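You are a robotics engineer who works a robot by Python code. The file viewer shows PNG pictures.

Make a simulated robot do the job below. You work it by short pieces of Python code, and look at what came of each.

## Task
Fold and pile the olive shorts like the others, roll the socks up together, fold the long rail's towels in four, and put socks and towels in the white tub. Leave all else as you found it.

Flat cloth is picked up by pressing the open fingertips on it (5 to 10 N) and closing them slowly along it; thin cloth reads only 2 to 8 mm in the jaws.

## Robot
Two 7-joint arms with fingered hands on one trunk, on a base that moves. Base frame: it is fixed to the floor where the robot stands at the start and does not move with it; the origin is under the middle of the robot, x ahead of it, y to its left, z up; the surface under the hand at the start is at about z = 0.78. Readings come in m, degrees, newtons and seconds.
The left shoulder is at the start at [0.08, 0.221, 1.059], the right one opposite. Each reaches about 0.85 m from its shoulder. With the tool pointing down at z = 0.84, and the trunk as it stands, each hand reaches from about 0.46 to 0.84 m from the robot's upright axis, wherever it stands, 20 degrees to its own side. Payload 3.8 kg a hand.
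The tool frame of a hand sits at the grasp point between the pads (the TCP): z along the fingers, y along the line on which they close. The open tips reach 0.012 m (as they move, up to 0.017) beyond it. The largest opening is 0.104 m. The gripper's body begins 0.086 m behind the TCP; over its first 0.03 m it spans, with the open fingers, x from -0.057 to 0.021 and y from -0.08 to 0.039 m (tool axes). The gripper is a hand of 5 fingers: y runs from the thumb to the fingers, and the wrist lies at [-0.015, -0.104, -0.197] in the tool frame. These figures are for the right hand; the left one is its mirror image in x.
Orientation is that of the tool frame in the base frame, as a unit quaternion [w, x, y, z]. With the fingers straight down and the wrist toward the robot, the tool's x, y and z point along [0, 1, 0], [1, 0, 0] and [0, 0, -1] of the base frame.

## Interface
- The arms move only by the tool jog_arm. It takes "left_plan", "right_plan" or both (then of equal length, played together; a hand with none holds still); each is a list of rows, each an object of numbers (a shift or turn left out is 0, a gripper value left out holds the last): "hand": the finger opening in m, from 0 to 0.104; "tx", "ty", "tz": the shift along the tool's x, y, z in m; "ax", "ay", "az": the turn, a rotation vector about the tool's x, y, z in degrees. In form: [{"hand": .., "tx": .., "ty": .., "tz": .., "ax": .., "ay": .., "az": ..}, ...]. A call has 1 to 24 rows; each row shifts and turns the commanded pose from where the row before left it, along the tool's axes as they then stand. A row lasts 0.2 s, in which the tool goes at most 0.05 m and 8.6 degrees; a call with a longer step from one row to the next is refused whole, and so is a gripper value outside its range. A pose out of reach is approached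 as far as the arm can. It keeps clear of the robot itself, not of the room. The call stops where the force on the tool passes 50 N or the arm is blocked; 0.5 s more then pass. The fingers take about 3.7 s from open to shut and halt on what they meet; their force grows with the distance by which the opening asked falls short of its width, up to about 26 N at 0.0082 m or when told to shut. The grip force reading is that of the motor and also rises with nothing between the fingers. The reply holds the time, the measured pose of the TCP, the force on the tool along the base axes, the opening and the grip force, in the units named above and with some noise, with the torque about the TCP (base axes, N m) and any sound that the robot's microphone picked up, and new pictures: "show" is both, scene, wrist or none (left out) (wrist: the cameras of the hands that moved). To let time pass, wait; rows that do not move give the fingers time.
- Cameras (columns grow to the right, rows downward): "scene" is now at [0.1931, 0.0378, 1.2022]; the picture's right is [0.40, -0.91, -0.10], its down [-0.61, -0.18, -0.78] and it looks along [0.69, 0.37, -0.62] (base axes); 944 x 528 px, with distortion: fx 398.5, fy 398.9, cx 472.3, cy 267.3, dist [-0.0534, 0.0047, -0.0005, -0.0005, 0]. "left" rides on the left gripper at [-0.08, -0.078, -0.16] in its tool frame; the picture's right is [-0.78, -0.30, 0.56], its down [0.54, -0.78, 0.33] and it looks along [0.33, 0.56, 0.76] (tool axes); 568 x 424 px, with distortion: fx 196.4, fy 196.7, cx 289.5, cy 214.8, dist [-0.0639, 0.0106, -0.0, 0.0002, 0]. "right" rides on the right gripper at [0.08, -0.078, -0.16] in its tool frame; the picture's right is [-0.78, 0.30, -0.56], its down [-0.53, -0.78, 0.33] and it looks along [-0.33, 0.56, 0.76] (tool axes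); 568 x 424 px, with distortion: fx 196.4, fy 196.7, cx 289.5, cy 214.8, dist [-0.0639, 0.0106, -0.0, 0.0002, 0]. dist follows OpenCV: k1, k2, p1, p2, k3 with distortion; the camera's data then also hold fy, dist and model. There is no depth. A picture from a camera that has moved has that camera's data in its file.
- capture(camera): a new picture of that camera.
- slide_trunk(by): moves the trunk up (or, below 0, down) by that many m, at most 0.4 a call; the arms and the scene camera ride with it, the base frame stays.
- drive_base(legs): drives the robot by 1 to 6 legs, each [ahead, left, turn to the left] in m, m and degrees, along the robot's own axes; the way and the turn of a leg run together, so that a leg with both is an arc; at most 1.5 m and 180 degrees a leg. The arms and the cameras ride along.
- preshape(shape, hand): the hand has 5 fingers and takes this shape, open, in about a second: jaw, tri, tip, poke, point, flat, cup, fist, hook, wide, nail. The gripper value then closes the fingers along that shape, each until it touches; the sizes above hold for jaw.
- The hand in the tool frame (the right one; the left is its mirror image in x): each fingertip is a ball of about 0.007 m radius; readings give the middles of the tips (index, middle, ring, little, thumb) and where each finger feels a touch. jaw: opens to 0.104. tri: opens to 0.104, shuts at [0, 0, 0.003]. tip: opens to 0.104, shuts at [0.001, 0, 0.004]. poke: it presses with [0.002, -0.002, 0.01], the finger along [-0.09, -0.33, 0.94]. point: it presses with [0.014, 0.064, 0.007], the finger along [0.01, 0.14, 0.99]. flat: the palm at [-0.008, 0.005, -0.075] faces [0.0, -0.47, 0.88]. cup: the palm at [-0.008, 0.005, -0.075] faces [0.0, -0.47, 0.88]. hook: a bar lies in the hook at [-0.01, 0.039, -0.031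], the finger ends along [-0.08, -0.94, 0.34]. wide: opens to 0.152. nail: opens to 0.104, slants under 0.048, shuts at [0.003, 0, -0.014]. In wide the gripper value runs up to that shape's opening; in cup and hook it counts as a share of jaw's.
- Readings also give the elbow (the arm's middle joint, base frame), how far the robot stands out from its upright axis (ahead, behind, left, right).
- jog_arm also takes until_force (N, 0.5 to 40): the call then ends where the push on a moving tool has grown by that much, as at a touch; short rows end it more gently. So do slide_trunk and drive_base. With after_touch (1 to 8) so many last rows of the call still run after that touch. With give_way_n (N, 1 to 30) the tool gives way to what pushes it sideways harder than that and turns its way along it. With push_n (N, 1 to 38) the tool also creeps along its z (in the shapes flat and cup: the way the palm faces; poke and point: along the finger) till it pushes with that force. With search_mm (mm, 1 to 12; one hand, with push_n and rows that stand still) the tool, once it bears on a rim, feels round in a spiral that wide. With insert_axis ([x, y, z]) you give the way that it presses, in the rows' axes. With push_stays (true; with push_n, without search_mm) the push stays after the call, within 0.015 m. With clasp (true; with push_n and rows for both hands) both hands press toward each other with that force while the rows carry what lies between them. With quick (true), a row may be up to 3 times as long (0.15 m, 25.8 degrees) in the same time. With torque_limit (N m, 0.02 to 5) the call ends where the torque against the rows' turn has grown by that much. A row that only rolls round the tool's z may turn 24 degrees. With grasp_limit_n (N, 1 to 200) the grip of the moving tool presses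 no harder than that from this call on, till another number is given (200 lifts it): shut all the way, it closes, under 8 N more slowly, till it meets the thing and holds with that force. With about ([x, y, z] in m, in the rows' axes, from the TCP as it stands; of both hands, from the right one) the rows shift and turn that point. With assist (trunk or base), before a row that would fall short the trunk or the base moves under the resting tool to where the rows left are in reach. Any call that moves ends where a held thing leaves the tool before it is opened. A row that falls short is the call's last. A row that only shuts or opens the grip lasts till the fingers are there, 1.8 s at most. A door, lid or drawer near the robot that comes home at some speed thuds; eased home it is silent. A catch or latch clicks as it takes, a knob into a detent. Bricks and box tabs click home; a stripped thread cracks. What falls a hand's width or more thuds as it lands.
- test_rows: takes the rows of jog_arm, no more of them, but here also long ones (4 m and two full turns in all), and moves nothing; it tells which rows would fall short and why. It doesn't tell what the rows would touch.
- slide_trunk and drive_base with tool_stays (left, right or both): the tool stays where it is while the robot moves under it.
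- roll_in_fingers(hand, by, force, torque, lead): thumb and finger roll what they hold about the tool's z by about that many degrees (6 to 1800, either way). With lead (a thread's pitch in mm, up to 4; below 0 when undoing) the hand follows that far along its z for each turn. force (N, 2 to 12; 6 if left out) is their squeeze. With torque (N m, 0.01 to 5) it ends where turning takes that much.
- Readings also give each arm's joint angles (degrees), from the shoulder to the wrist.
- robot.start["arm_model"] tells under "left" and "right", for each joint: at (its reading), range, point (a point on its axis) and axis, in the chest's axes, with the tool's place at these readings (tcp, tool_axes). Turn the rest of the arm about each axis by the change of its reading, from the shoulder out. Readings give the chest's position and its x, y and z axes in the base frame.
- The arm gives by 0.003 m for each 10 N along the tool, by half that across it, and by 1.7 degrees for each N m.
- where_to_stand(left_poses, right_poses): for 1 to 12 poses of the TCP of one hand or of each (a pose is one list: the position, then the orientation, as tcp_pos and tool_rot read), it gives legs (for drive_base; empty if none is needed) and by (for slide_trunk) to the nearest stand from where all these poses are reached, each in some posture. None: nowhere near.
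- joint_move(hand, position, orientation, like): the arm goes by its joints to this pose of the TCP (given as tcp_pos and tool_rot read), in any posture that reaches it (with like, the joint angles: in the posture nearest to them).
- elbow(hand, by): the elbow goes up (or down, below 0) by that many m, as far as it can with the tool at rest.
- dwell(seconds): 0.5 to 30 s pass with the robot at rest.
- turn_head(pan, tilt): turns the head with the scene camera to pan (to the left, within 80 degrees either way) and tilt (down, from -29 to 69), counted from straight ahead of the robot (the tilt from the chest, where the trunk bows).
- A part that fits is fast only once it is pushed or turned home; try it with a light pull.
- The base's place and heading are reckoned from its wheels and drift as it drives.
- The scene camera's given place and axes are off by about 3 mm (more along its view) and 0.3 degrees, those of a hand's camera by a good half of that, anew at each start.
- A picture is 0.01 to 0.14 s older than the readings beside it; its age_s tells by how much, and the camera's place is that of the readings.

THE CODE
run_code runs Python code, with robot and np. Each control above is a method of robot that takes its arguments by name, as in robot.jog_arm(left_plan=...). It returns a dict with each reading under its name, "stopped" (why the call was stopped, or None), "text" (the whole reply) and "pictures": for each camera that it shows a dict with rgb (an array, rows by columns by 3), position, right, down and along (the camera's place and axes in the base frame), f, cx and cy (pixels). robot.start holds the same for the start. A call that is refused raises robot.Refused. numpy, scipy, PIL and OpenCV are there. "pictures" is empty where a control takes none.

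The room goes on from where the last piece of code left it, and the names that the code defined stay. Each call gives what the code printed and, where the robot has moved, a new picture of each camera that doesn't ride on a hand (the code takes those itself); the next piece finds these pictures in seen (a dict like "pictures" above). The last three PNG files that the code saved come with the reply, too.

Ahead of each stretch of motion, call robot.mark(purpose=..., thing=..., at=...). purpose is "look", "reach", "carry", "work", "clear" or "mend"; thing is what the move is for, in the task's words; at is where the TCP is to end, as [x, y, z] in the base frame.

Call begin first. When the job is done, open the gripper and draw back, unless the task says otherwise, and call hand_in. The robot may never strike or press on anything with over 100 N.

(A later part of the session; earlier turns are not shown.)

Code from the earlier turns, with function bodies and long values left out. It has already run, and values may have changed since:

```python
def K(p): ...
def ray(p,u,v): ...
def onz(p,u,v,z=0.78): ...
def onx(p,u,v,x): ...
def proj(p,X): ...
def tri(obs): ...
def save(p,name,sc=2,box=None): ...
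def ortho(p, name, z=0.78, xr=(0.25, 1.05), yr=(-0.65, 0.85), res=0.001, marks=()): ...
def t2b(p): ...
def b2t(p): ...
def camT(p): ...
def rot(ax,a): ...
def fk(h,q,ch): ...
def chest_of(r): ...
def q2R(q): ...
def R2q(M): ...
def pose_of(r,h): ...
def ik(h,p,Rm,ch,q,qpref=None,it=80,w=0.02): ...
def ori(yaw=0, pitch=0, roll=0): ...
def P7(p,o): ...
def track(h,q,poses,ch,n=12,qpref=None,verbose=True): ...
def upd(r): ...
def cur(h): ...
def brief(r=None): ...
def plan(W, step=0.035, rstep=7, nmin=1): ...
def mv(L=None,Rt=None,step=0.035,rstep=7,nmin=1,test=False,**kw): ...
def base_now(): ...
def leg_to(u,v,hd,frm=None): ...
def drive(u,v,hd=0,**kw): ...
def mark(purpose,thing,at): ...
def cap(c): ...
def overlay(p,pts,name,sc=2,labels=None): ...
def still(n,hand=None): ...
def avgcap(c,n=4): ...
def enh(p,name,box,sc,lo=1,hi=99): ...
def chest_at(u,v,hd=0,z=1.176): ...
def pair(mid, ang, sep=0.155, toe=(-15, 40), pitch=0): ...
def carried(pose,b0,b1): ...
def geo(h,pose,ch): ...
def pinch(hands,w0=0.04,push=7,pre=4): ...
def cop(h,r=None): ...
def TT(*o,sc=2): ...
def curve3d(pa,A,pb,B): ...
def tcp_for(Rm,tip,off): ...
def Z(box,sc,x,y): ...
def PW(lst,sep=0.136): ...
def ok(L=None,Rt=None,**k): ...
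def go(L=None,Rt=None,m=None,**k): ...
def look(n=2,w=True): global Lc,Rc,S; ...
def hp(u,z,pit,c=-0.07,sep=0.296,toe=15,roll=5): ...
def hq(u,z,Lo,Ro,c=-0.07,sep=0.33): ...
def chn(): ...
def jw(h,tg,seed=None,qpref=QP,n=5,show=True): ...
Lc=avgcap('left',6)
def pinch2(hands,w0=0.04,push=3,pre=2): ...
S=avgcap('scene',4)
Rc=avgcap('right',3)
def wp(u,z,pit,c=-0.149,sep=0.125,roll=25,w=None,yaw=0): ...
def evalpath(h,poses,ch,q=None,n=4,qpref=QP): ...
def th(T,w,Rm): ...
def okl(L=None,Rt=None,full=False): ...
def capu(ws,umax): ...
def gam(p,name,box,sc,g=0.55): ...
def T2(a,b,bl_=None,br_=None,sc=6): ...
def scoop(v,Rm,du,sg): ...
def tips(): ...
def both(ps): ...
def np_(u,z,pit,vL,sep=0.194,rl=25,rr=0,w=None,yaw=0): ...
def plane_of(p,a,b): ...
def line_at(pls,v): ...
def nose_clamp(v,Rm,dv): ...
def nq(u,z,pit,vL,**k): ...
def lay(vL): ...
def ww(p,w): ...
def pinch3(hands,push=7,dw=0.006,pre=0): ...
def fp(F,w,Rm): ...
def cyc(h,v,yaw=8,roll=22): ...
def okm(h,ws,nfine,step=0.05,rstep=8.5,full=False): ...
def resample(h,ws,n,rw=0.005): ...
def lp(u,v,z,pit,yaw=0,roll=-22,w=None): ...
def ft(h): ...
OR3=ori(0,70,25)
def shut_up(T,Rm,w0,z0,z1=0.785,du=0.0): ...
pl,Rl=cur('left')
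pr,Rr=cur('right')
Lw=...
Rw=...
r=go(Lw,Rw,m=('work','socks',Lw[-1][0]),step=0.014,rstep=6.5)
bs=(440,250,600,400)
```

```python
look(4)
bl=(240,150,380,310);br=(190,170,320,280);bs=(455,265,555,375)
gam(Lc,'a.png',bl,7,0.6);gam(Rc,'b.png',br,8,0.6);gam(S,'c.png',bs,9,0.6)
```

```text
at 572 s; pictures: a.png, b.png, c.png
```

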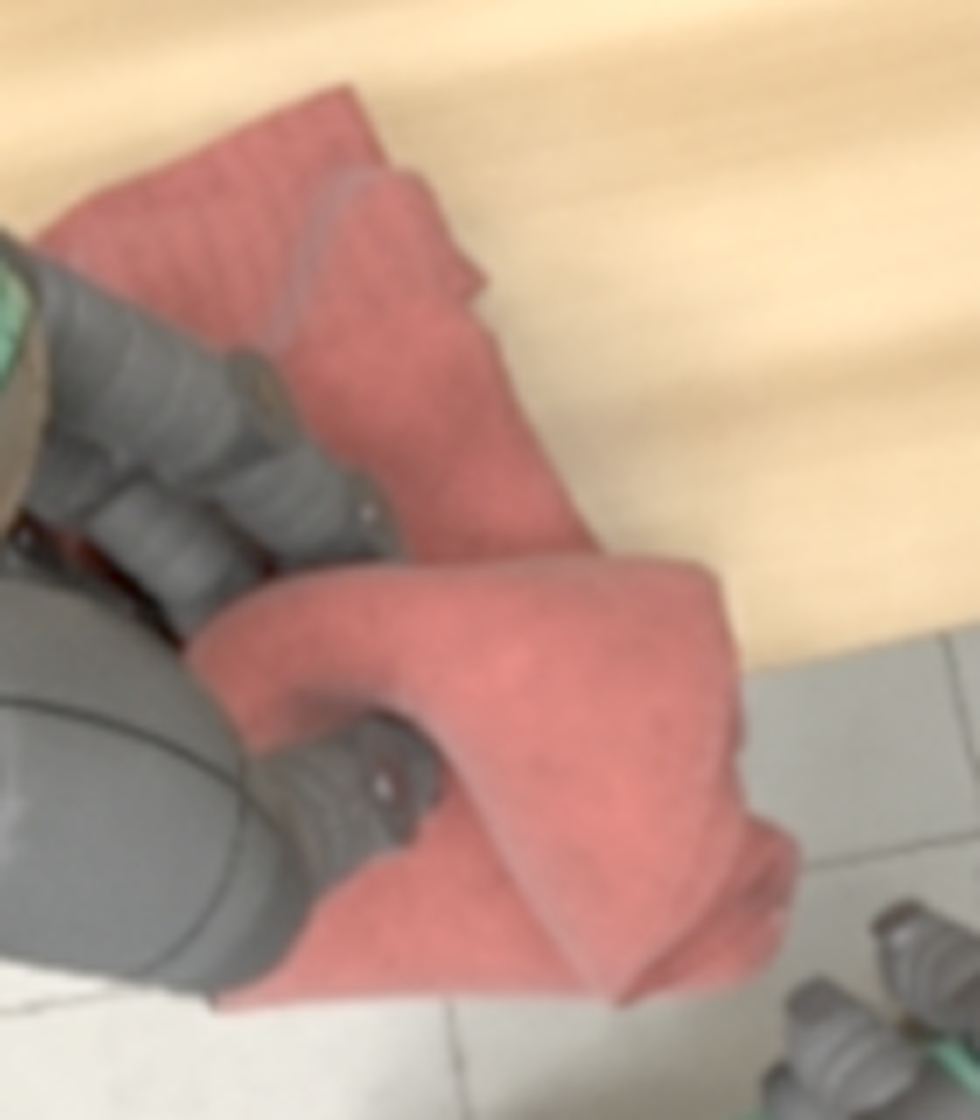

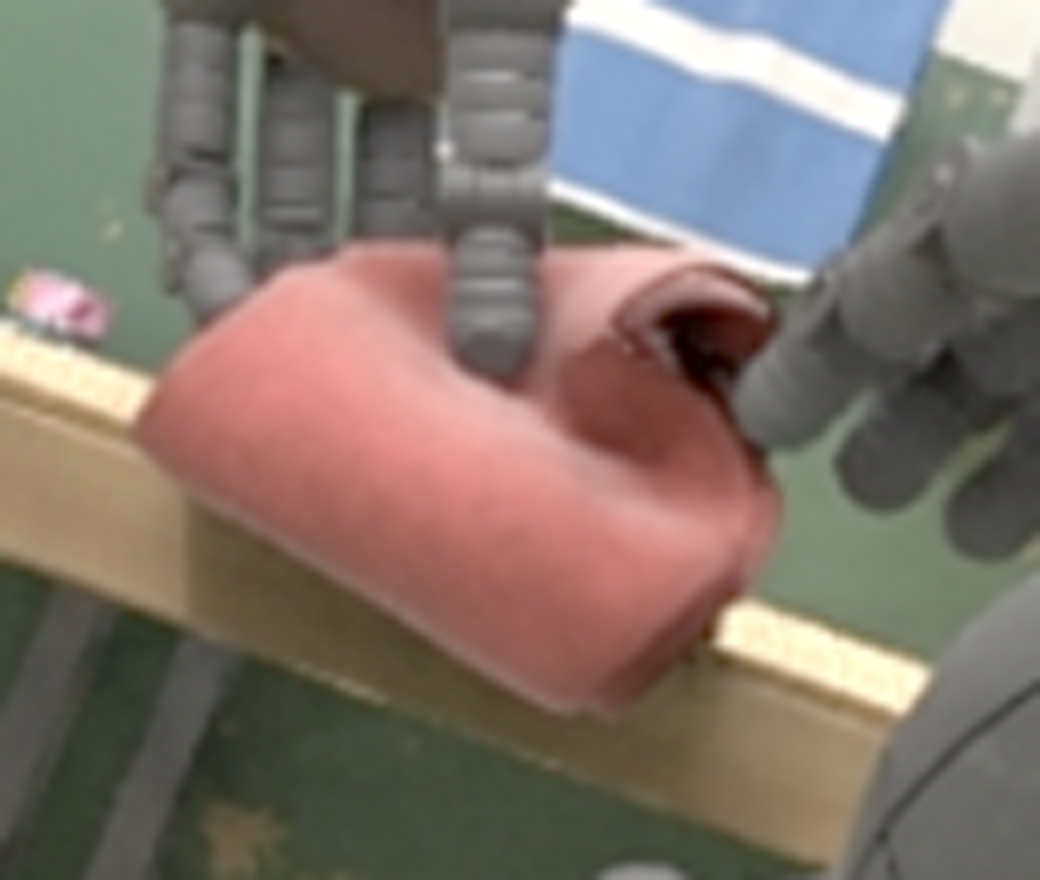

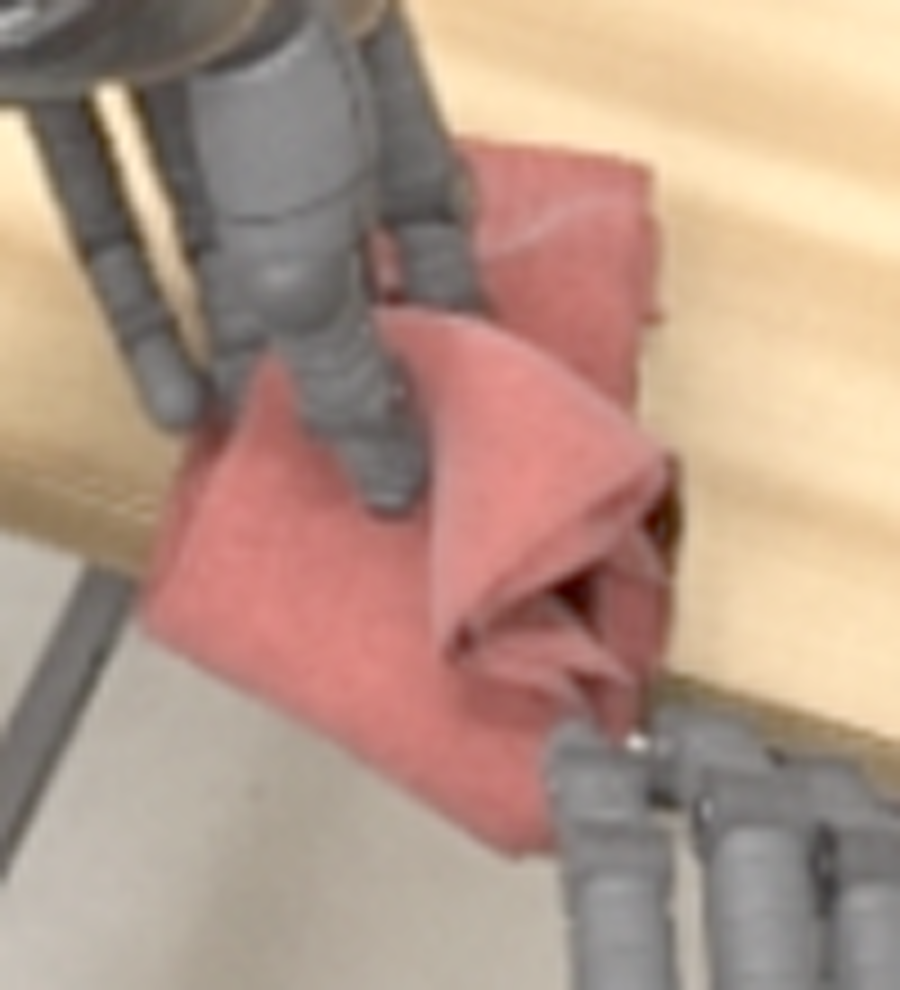

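```python
TT((Lc,)+Z(bl,7,620,1000),(Rc,)+Z(br,8,622,325),(S,)+Z(bs,9,452,650))
TT((Lc,)+Z(bl,7,712,572),(Rc,)+Z(br,8,772,315),(S,)+Z(bs,9,668,455))
TT((Lc,)+Z(bl,7,215,1005),(Rc,)+Z(br,8,138,430),(S,)+Z(bs,9,145,620))
TT((Lc,)+Z(bl,7,735,985),(Rc,)+Z(br,8,570,712),(S,)+Z(bs,9,515,857))
TT((Lc,)+Z(bl,7,348,88),(S,)+Z(bs,9,650,165))
TT((Lc,)+Z(bl,7,390,570),(Rc,)+Z(br,8,540,250),(S,)+Z(bs,9,450,315))
```

```text
[0.3267 0.2404 0.8163] [[-1.2, 0.9], [-0.4, -0.0], [1.2, 0.0]]
   [0.3746 0.2188 0.8309] [[-1.4, 5.4], [1.7, 2.5], [0.2, -3.1]]
   [0.3325 0.3014 0.7792] [[-2.1, -1.2], [0.7, -1.2], [0.7, 1.8]]
   [0.316  0.2226 0.7674] [[-6.0, -0.8], [4.4, -1.9], [1.0, 2.5]]
   [0.4741 0.2464 0.7836] [[-0.9, 0.8], [0.8, -0.2]]
   [0.3861 0.2619 0.831 ] [[-5.8, 3.8], [2.9, 1.6], [0.9, -0.5]]
at 572 s; pictures: none, as the robot has not moved
```

```python
Lw=[lp(0.376,0.264,0.813,-42,12,-24),lp(0.379,0.265,0.814,-52,14,-23),lp(0.380,0.265,0.814,-52,14,-23),lp(0.380,0.265,0.814,-52,14,-23)]
Rw=[th((0.283,0.212,0.750),0.058,ori(0,67,25)),th((0.292,0.222,0.751),0.058,ori(0,69,25)),th((0.305,0.230,0.752),0.058,OR3),th((0.312,0.233,0.752),0.058,OR3)]
r=go(Lw[:2],Rw[:2],m=('reach','socks',(0.356,0.238,0.788)),step=0.010,rstep=5)
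look(3);print(ft('left'));print(ft('right'))
gam(Lc,'a.png',bl,7,0.6);gam(Rc,'b.png',br,8,0.6);gam(S,'c.png',bs,9,0.6)
```

```text
left [0.3801 0.2652 0.813 ] z [-0.6  -0.56 -0.57] y [ 0.6   0.15 -0.79] F [ 1.6085 -1.1281  1.7   ] w 0.009 g 26.7 q [54, 8, -32, 47, 50, -94, 39] elb [0.1  0.4  1.03]
right [0.3031 0.2203 0.7861] z [ 0.85  0.43 -0.32] y [ 0.36 -0.    0.93] F [-0.7259  0.0553 -1.8   ] w 0.0566 g 0.2 q [5, 12, -56, 75, -125, -59, 144] elb [-0.03 -0.13  0.91]
t 574.0 base [-0.1223  0.1191] 9.8 chest z 1.2086
[[0.39   0.2579 0.8021]
 [0.3799 0.2747 0.7993]
 [0.3709 0.289  0.7998]
 [0.3702 0.309  0.8014]
 [0.3741 0.2635 0.817 ]]
[[0.3168 0.2271 0.8188]
 [0.323  0.2117 0.8172]
 [0.3275 0.1955 0.8154]
 [0.3225 0.1758 0.82  ]
 [0.2931 0.2211 0.7504]]
at 574 s; pictures: scene, a.png, b.png, c.png
```

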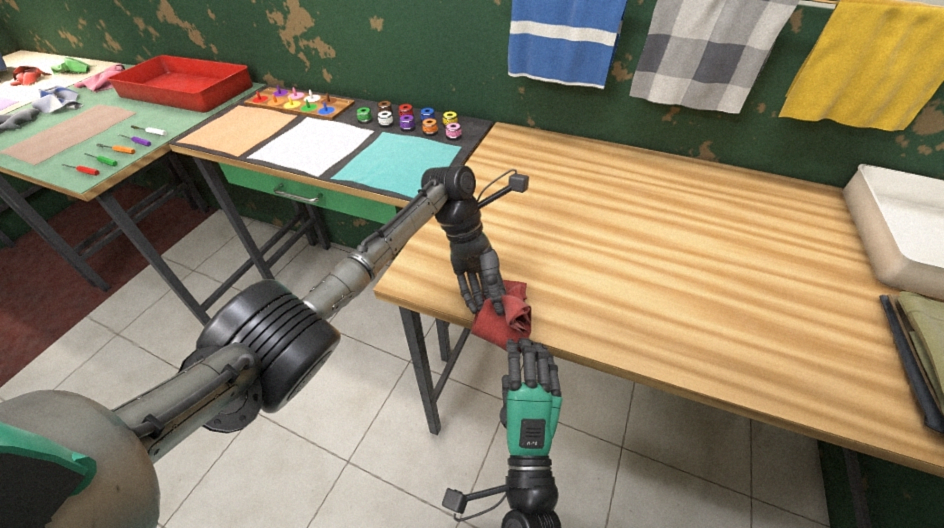

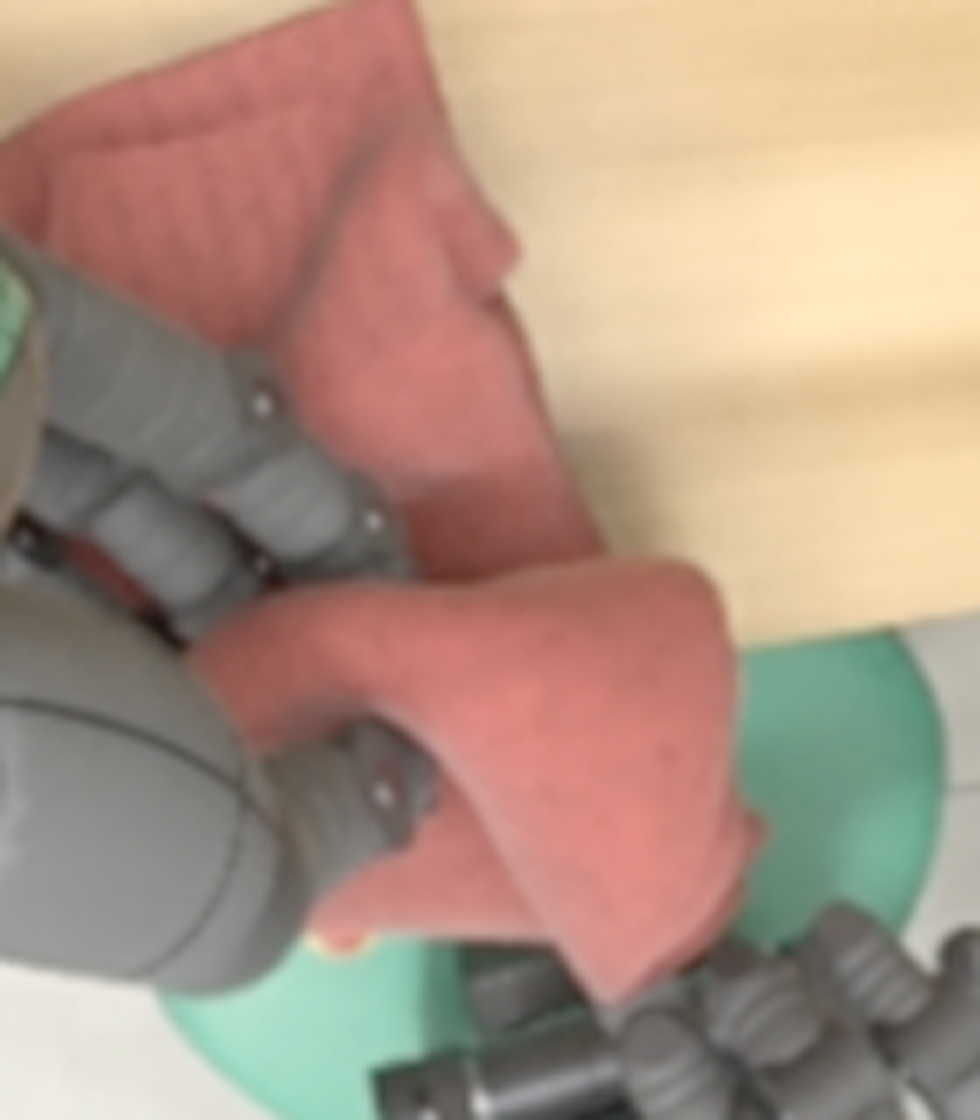

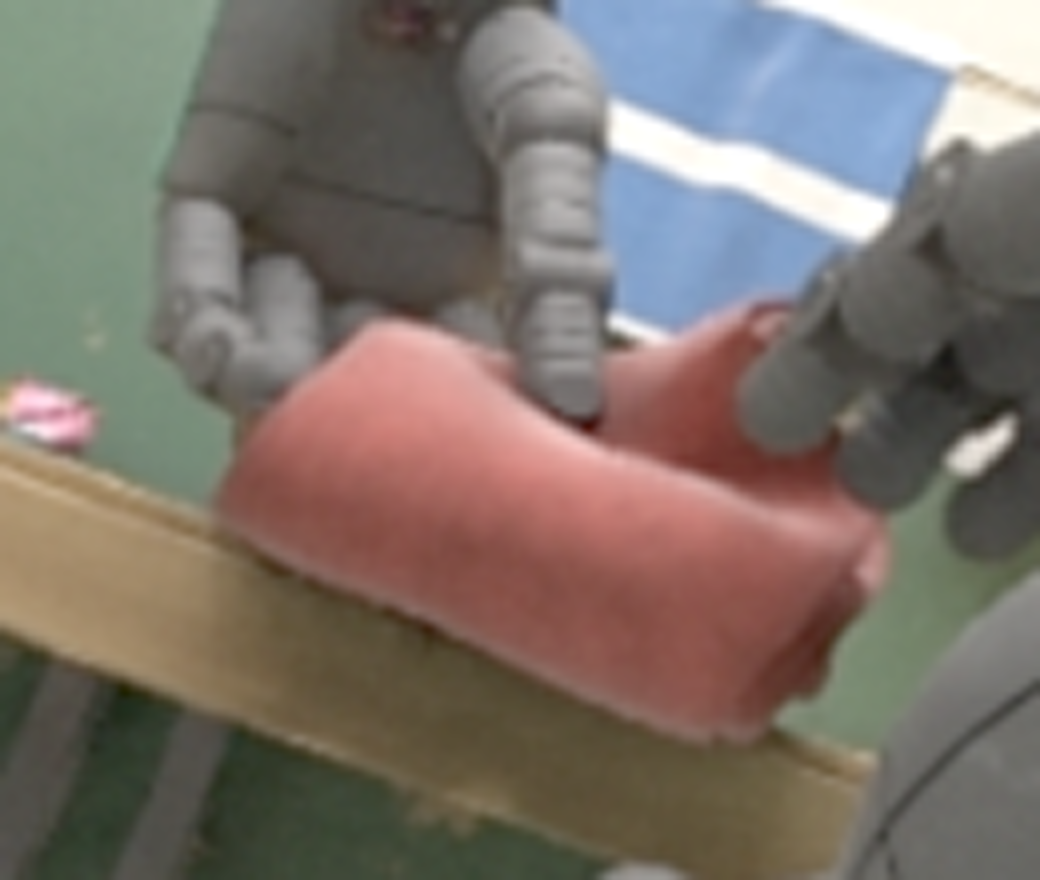

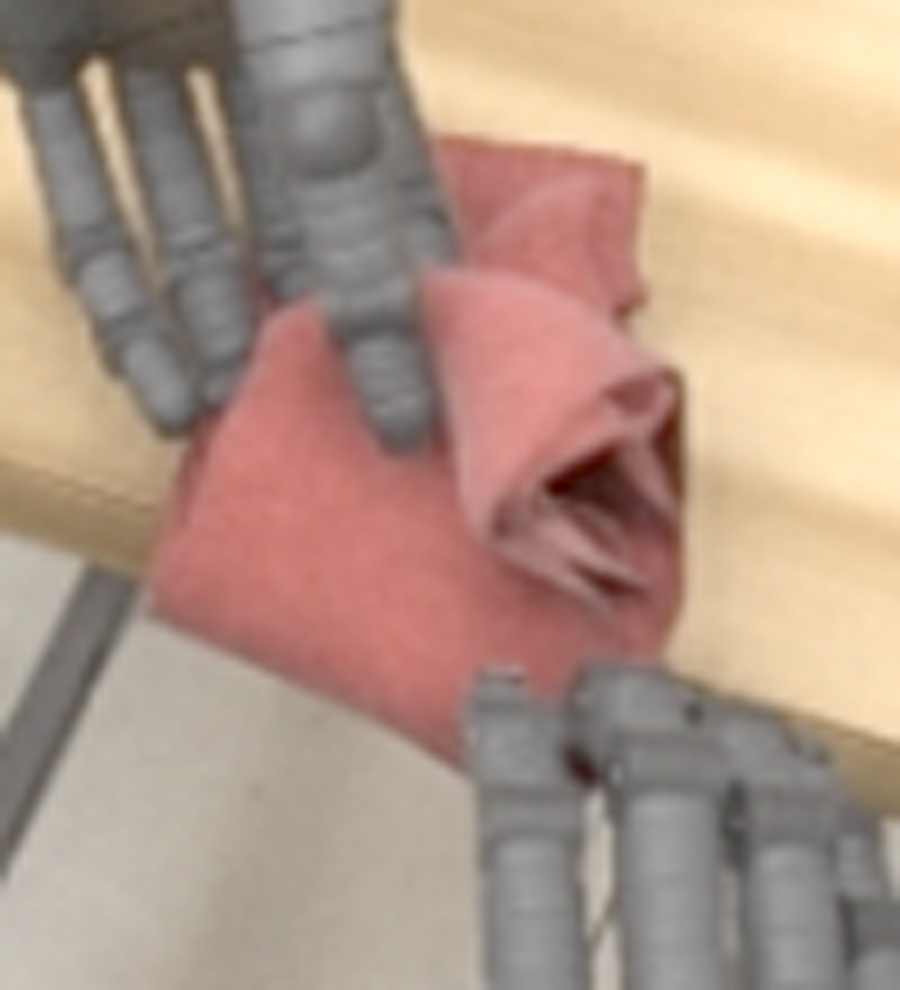

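```python
TT((Lc,)+Z(bl,7,612,1000),(Rc,)+Z(br,8,755,310),(S,)+Z(bs,9,490,540))
TT((Rc,)+Z(br,8,215,510),(S,)+Z(bs,9,150,608))
Rw=[th((0.312,0.229,0.753),0.054,OR3),th((0.333,0.234,0.756),0.052,OR3),th((0.350,0.237,0.759),0.050,ori(0,68,25))]
r=go(None,Rw,m=('reach','socks',Rw[-1][0]),step=0.010,rstep=5)
look(3);print(ft('left'));print(ft('right'));tips()
gam(Lc,'a.png',bl,7,0.6);gam(Rc,'b.png',(200,150,360,290),7,0.6);gam(S,'c.png',bs,9,0.6)
```

```text
[0.3401 0.2388 0.8334] [[-0.8, 1.8], [-0.6, 0.9], [1.0, -0.4]]
   [0.3391 0.3032 0.7786] [[-0.6, -0.3], [0.4, 0.0]]
left [0.3806 0.2662 0.8134] z [-0.61 -0.56 -0.57] y [ 0.6   0.15 -0.79] F [3.2853 0.8106 1.3   ] w 0.009 g 25.7 q [54, 8, -32, 47, 50, -94, 39] elb [0.1  0.4  1.03]
right [0.3594 0.2352 0.7919] z [ 0.84  0.42 -0.34] y [0.38 0.   0.93] F [-2.7778 -1.7446 -0.9   ] w 0.0501 g 0.0 q [11, 8, -53, 68, -123, -54, 146] elb [ 0.   -0.1   0.92]
t 576.3 base [-0.1223  0.1191] 9.8 chest z 1.2093
[[0.3905 0.2589 0.8024]
 [0.3803 0.2757 0.7997]
 [0.3714 0.29   0.8003]
 [0.3706 0.31   0.802 ]
 [0.3746 0.2645 0.8174]]
[[0.3727 0.2427 0.8204]
 [0.3788 0.2265 0.818 ]
 [0.3827 0.2097 0.8185]
 [0.378  0.1912 0.8221]
 [0.3495 0.2364 0.7602]]
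left_fingertips: [[-0.0085, 0.0134, 0.0043], [0.0112, 0.0121, 0.0026], [0.0274, 0.0085, -0.0003], [0.0437, 0.0098, -0.0119], [0.0008, -0.007, 0.0023]]
right_fingertips: [[0.0061, 0.0314, 0.0046], [-0.0114, 0.0315, 0.0037], [-0.0281, 0.0334, -0.0003], [-0.0424, 0.0349, -0.0133], [0.0, -0.0331, 0.003]]
at 578 s; pictures: scene, a.png, b.png, c.png
```

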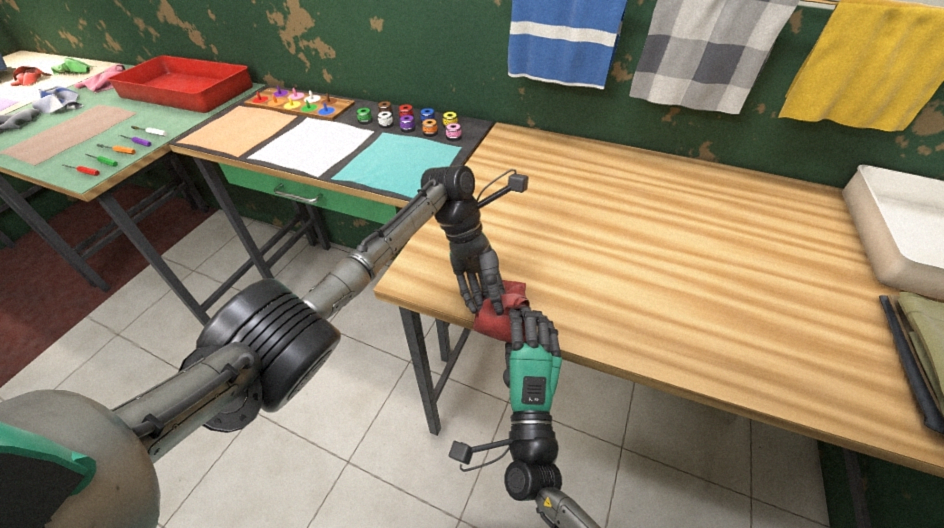

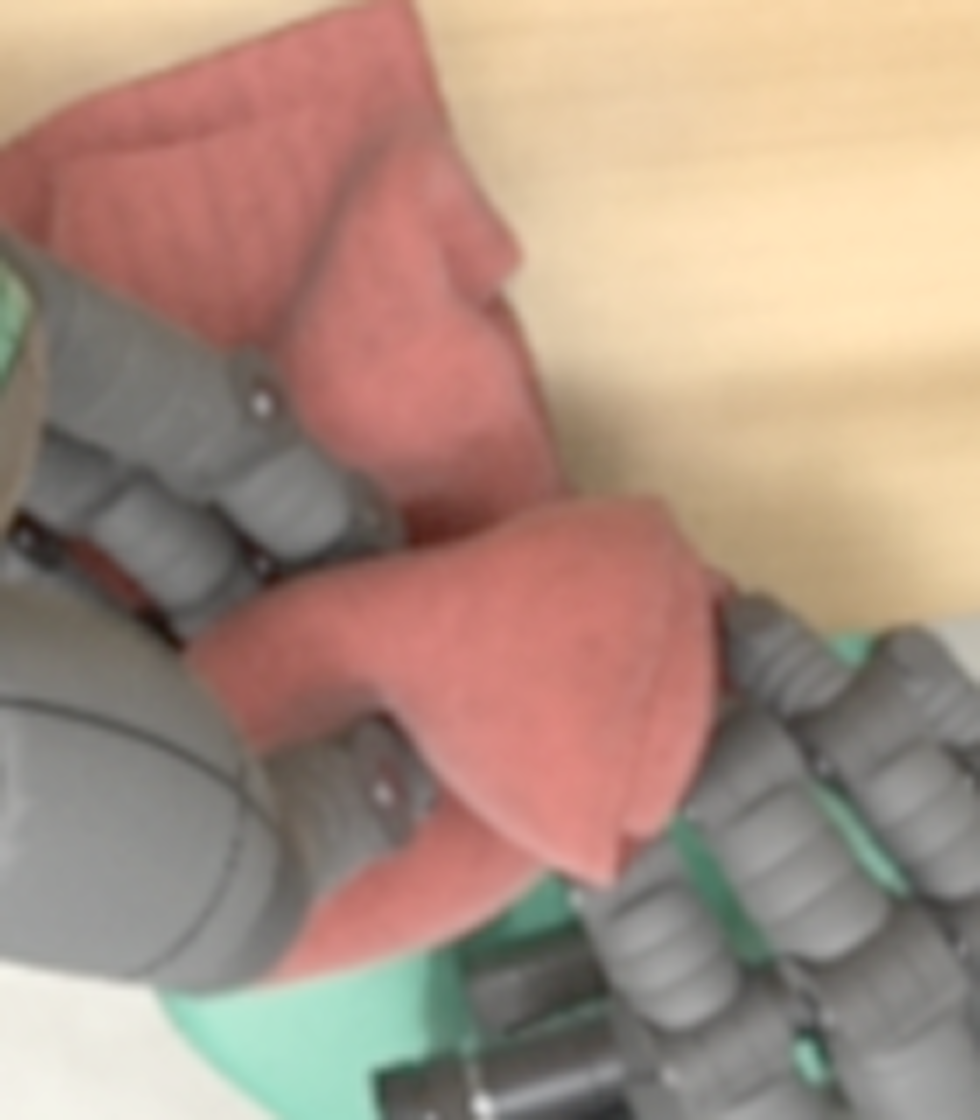

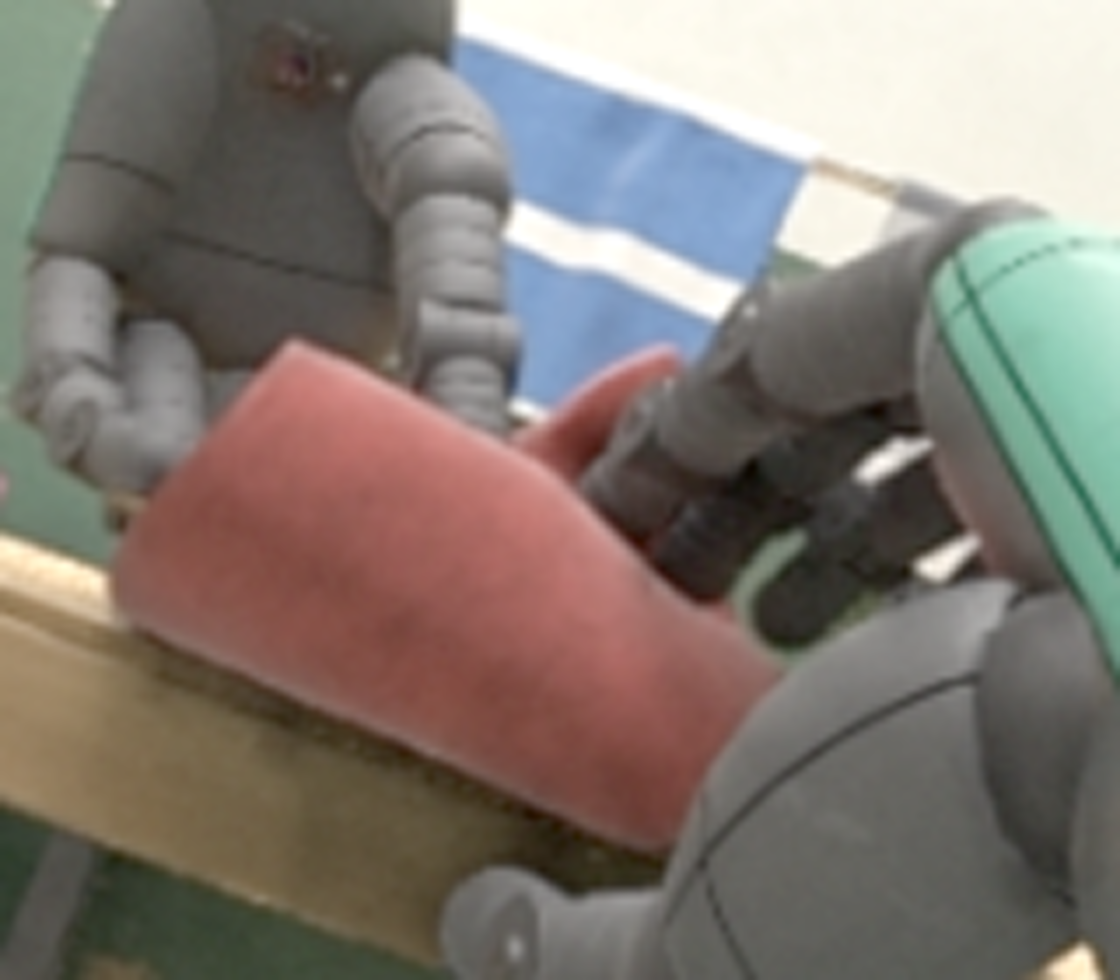

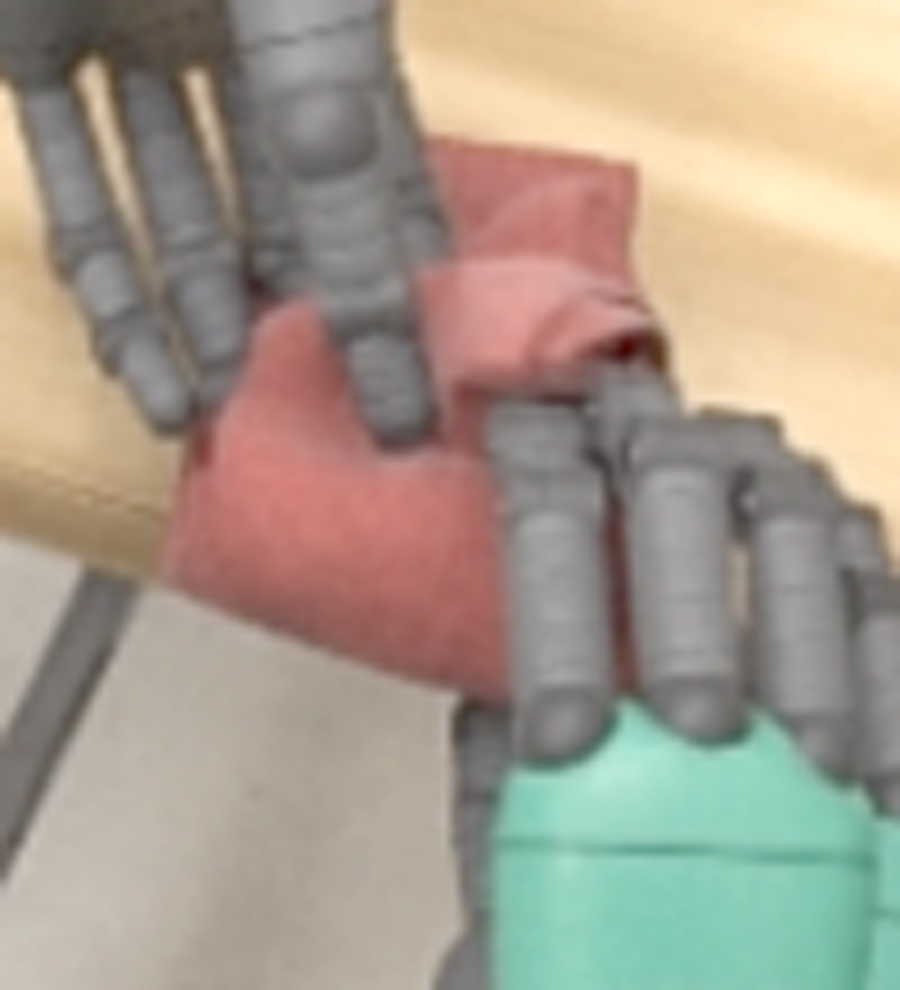

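```python
b=shut_up((0.350,0.237),ori(0,68,25),0.050,0.759,0.782,0.0)
pl,Rl=cur('left')
Lw=[(pl+np.array([-0.006*min(1,(i+1)/5),0,0]),Rl) for i in range(len(b))]
r=go(Lw,b,m=('reach','socks',b[-1][0]))
print(r['stopped'])
look(3);print(ft('right'));tips()
gam(Lc,'a.png',bl,7,0.6);gam(Rc,'b.png',(200,150,360,290),7,0.6);gam(S,'c.png',bs,9,0.6)
```

```text
left [0.3739 0.2656 0.8132] z [-0.61 -0.55 -0.57] y [ 0.6   0.15 -0.79] F [ 1.9966  1.074  -0.6   ] w 0.0073 g 26.3 q [52, 8, -32, 50, 50, -95, 40] elb [0.1  0.4  1.03]
right [0.3514 0.2351 0.7918] z [ 0.84  0.42 -0.33] y [ 0.37 -0.    0.93] F [-0.2596 -2.143   2.2   ] w 0.0143 g 25.6 q [10, 8, -53, 69, -123, -55, 146] elb [-0.   -0.11  0.92]
t 581.8 base [-0.1223  0.1191] 9.8 chest z 1.2093
None
[[0.3587 0.2427 0.809 ]
 [0.3644 0.2267 0.8035]
 [0.3673 0.2103 0.7986]
 [0.362  0.1909 0.8005]
 [0.3485 0.2365 0.7855]]
left_fingertips: [[-0.0049, 0.0157, 0.0037], [0.0121, 0.0133, 0.0044], [0.028, 0.0079, 0.0017], [0.0428, 0.009, -0.0117], [0.0025, -0.0058, 0.0024]]
right_fingertips: [[0.0068, 0.0187, 0.0036], [-0.0108, 0.0157, 0.0036], [-0.0276, 0.0123, 0.0008], [-0.0429, 0.0122, -0.0125], [0.0014, -0.0069, 0.0003]]
at 582 s; pictures: scene, a.png, b.png, c.png
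```

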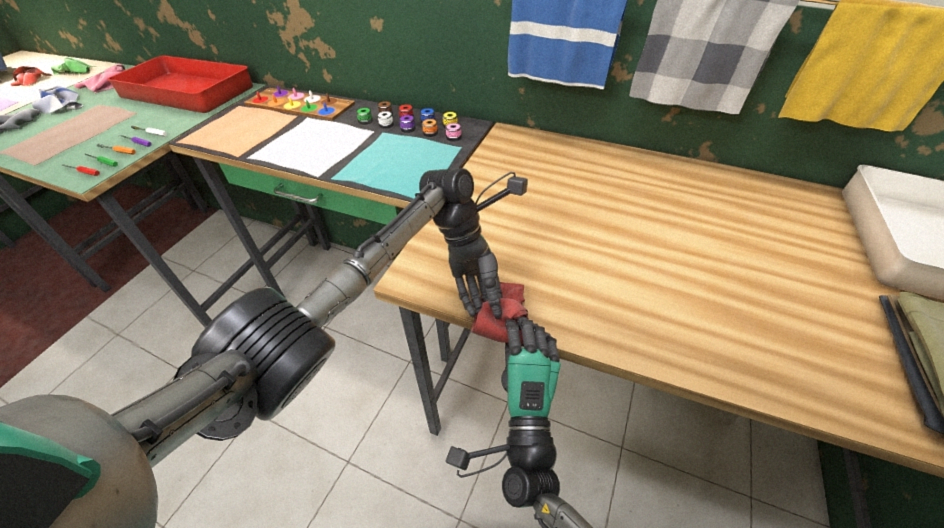

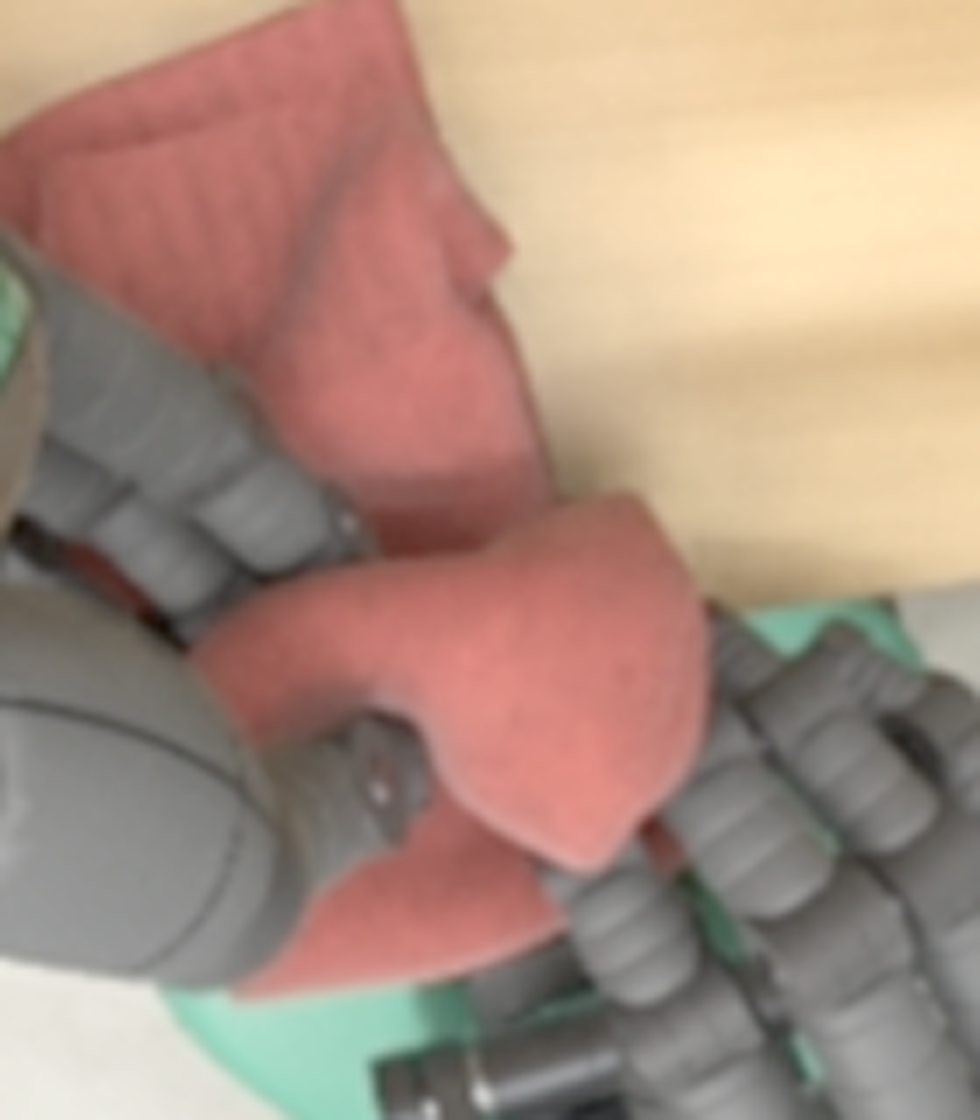

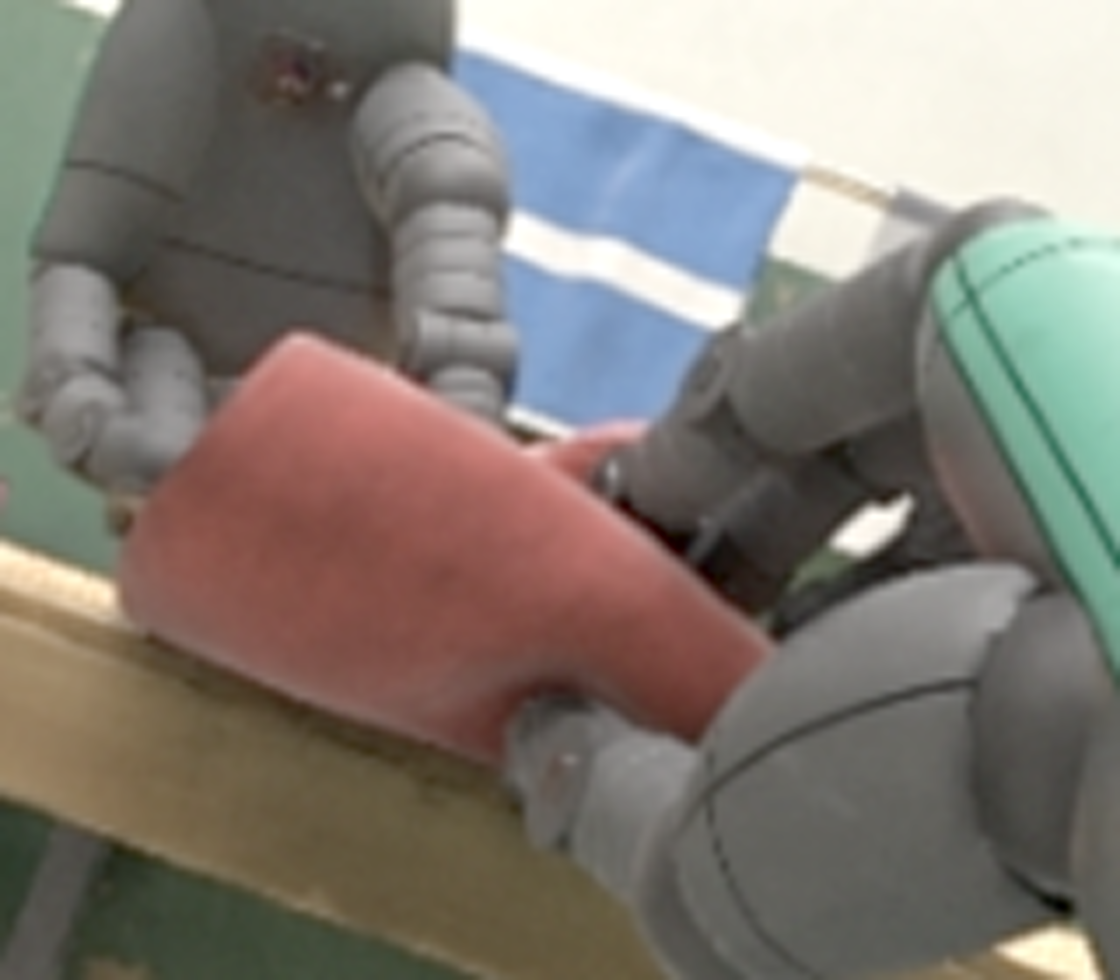

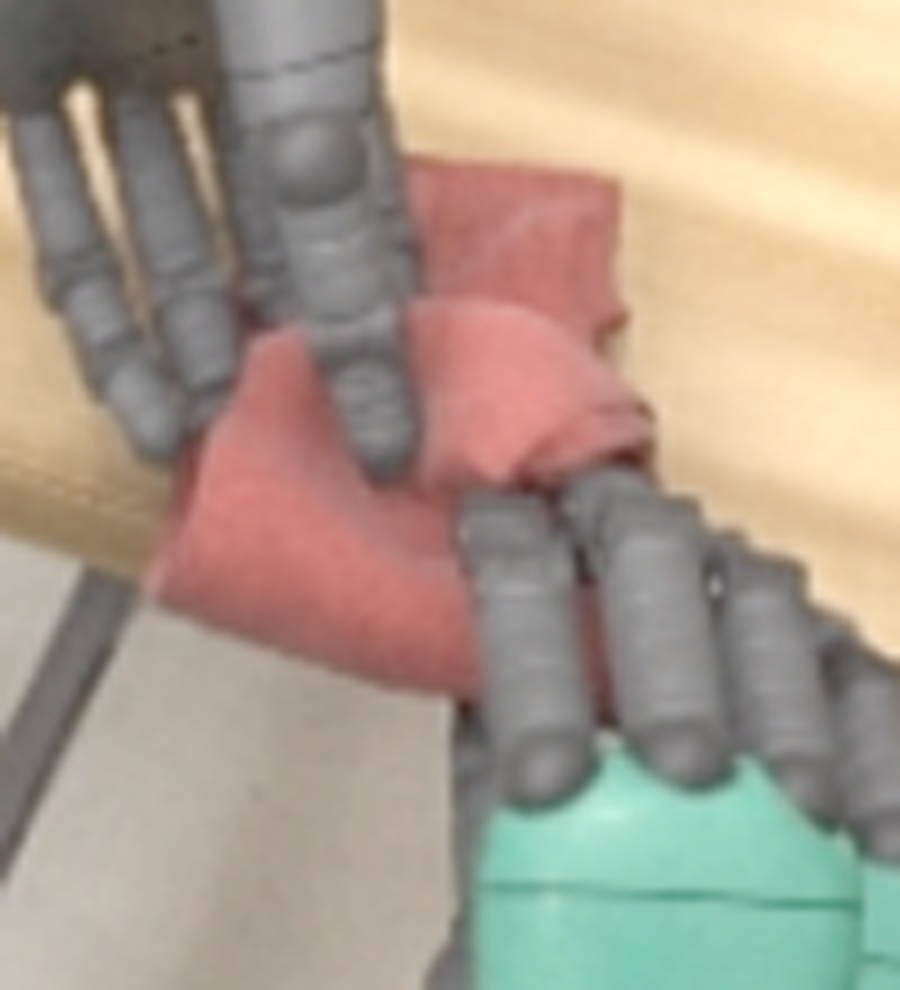

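```python
mark('clear','socks',(0.40,0.37,0.86))
r=upd(robot.jog_arm(left_plan=[dict(hand=0.024,ty=-0.008,tz=-0.002)]+still(1,0.024)));print(r['stopped']);tips()
pl,Rl=cur('left')
Lw=[(pl+np.array([0.026,0.016,0.014]),ori(12,-48,-23),0.03),lp(0.415,0.315,0.855,-34,6,-24,0.04),lp(0.40,0.37,0.86,-10,0,-24,0.05)]
r=go(Lw,None,step=0.02,rstep=7)
look(3);print(ft('right'));tips()
gam(S,'c.png',bs,9,0.6)
```

```text
None
left_fingertips: [[-0.0061, 0.0218, 0.0039], [0.0108, 0.0209, 0.0038], [0.0265, 0.0194, 0.0], [0.0426, 0.0207, -0.0124], [0.0001, -0.0228, 0.0031]]
right_fingertips: [[0.0048, 0.0188, 0.0042], [-0.0115, 0.0156, 0.0042], [-0.0284, 0.0109, 0.0012], [-0.0417, 0.011, -0.0133], [0.0013, -0.0078, 0.001]]
left [0.4004 0.3697 0.8603] z [-0.16 -0.41 -0.9 ] y [ 0.98 -0.   -0.17] F [ 1.0317 -0.3816  0.4   ] w 0.0504 g 0.1 q [36, 30, -25, 85, 54, -72, 19] elb [0.  0.5 1. ]
right [0.351  0.2365 0.7909] z [ 0.84  0.42 -0.34] y [0.37 0.   0.93] F [-0.257  -0.1182  1.7   ] w 0.0132 g 25.4 q [10, 8, -53, 69, -123, -55, 145] elb [-0.   -0.11  0.92]
t 585.2 base [-0.1223  0.1191] 9.8 chest z 1.2091
[[0.3587 0.243  0.8059]
 [0.3648 0.2279 0.8022]
 [0.3672 0.2113 0.7962]
 [0.3602 0.1931 0.7991]
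 [0.3484 0.2381 0.7835]]
left_fingertips: [[-0.0057, 0.0323, 0.0037], [0.0114, 0.0315, 0.0039], [0.0282, 0.032, -0.0001], [0.0427, 0.0341, -0.0116], [-0.0005, -0.033, 0.0036]]
right_fingertips: [[0.0052, 0.0168, 0.0042], [-0.0115, 0.0156, 0.0042], [-0.0284, 0.0109, 0.0012], [-0.0417, 0.011, -0.0133], [0.0013, -0.0078, 0.001]]
at 585 s; pictures: scene, l.png, r.png, c.png
```

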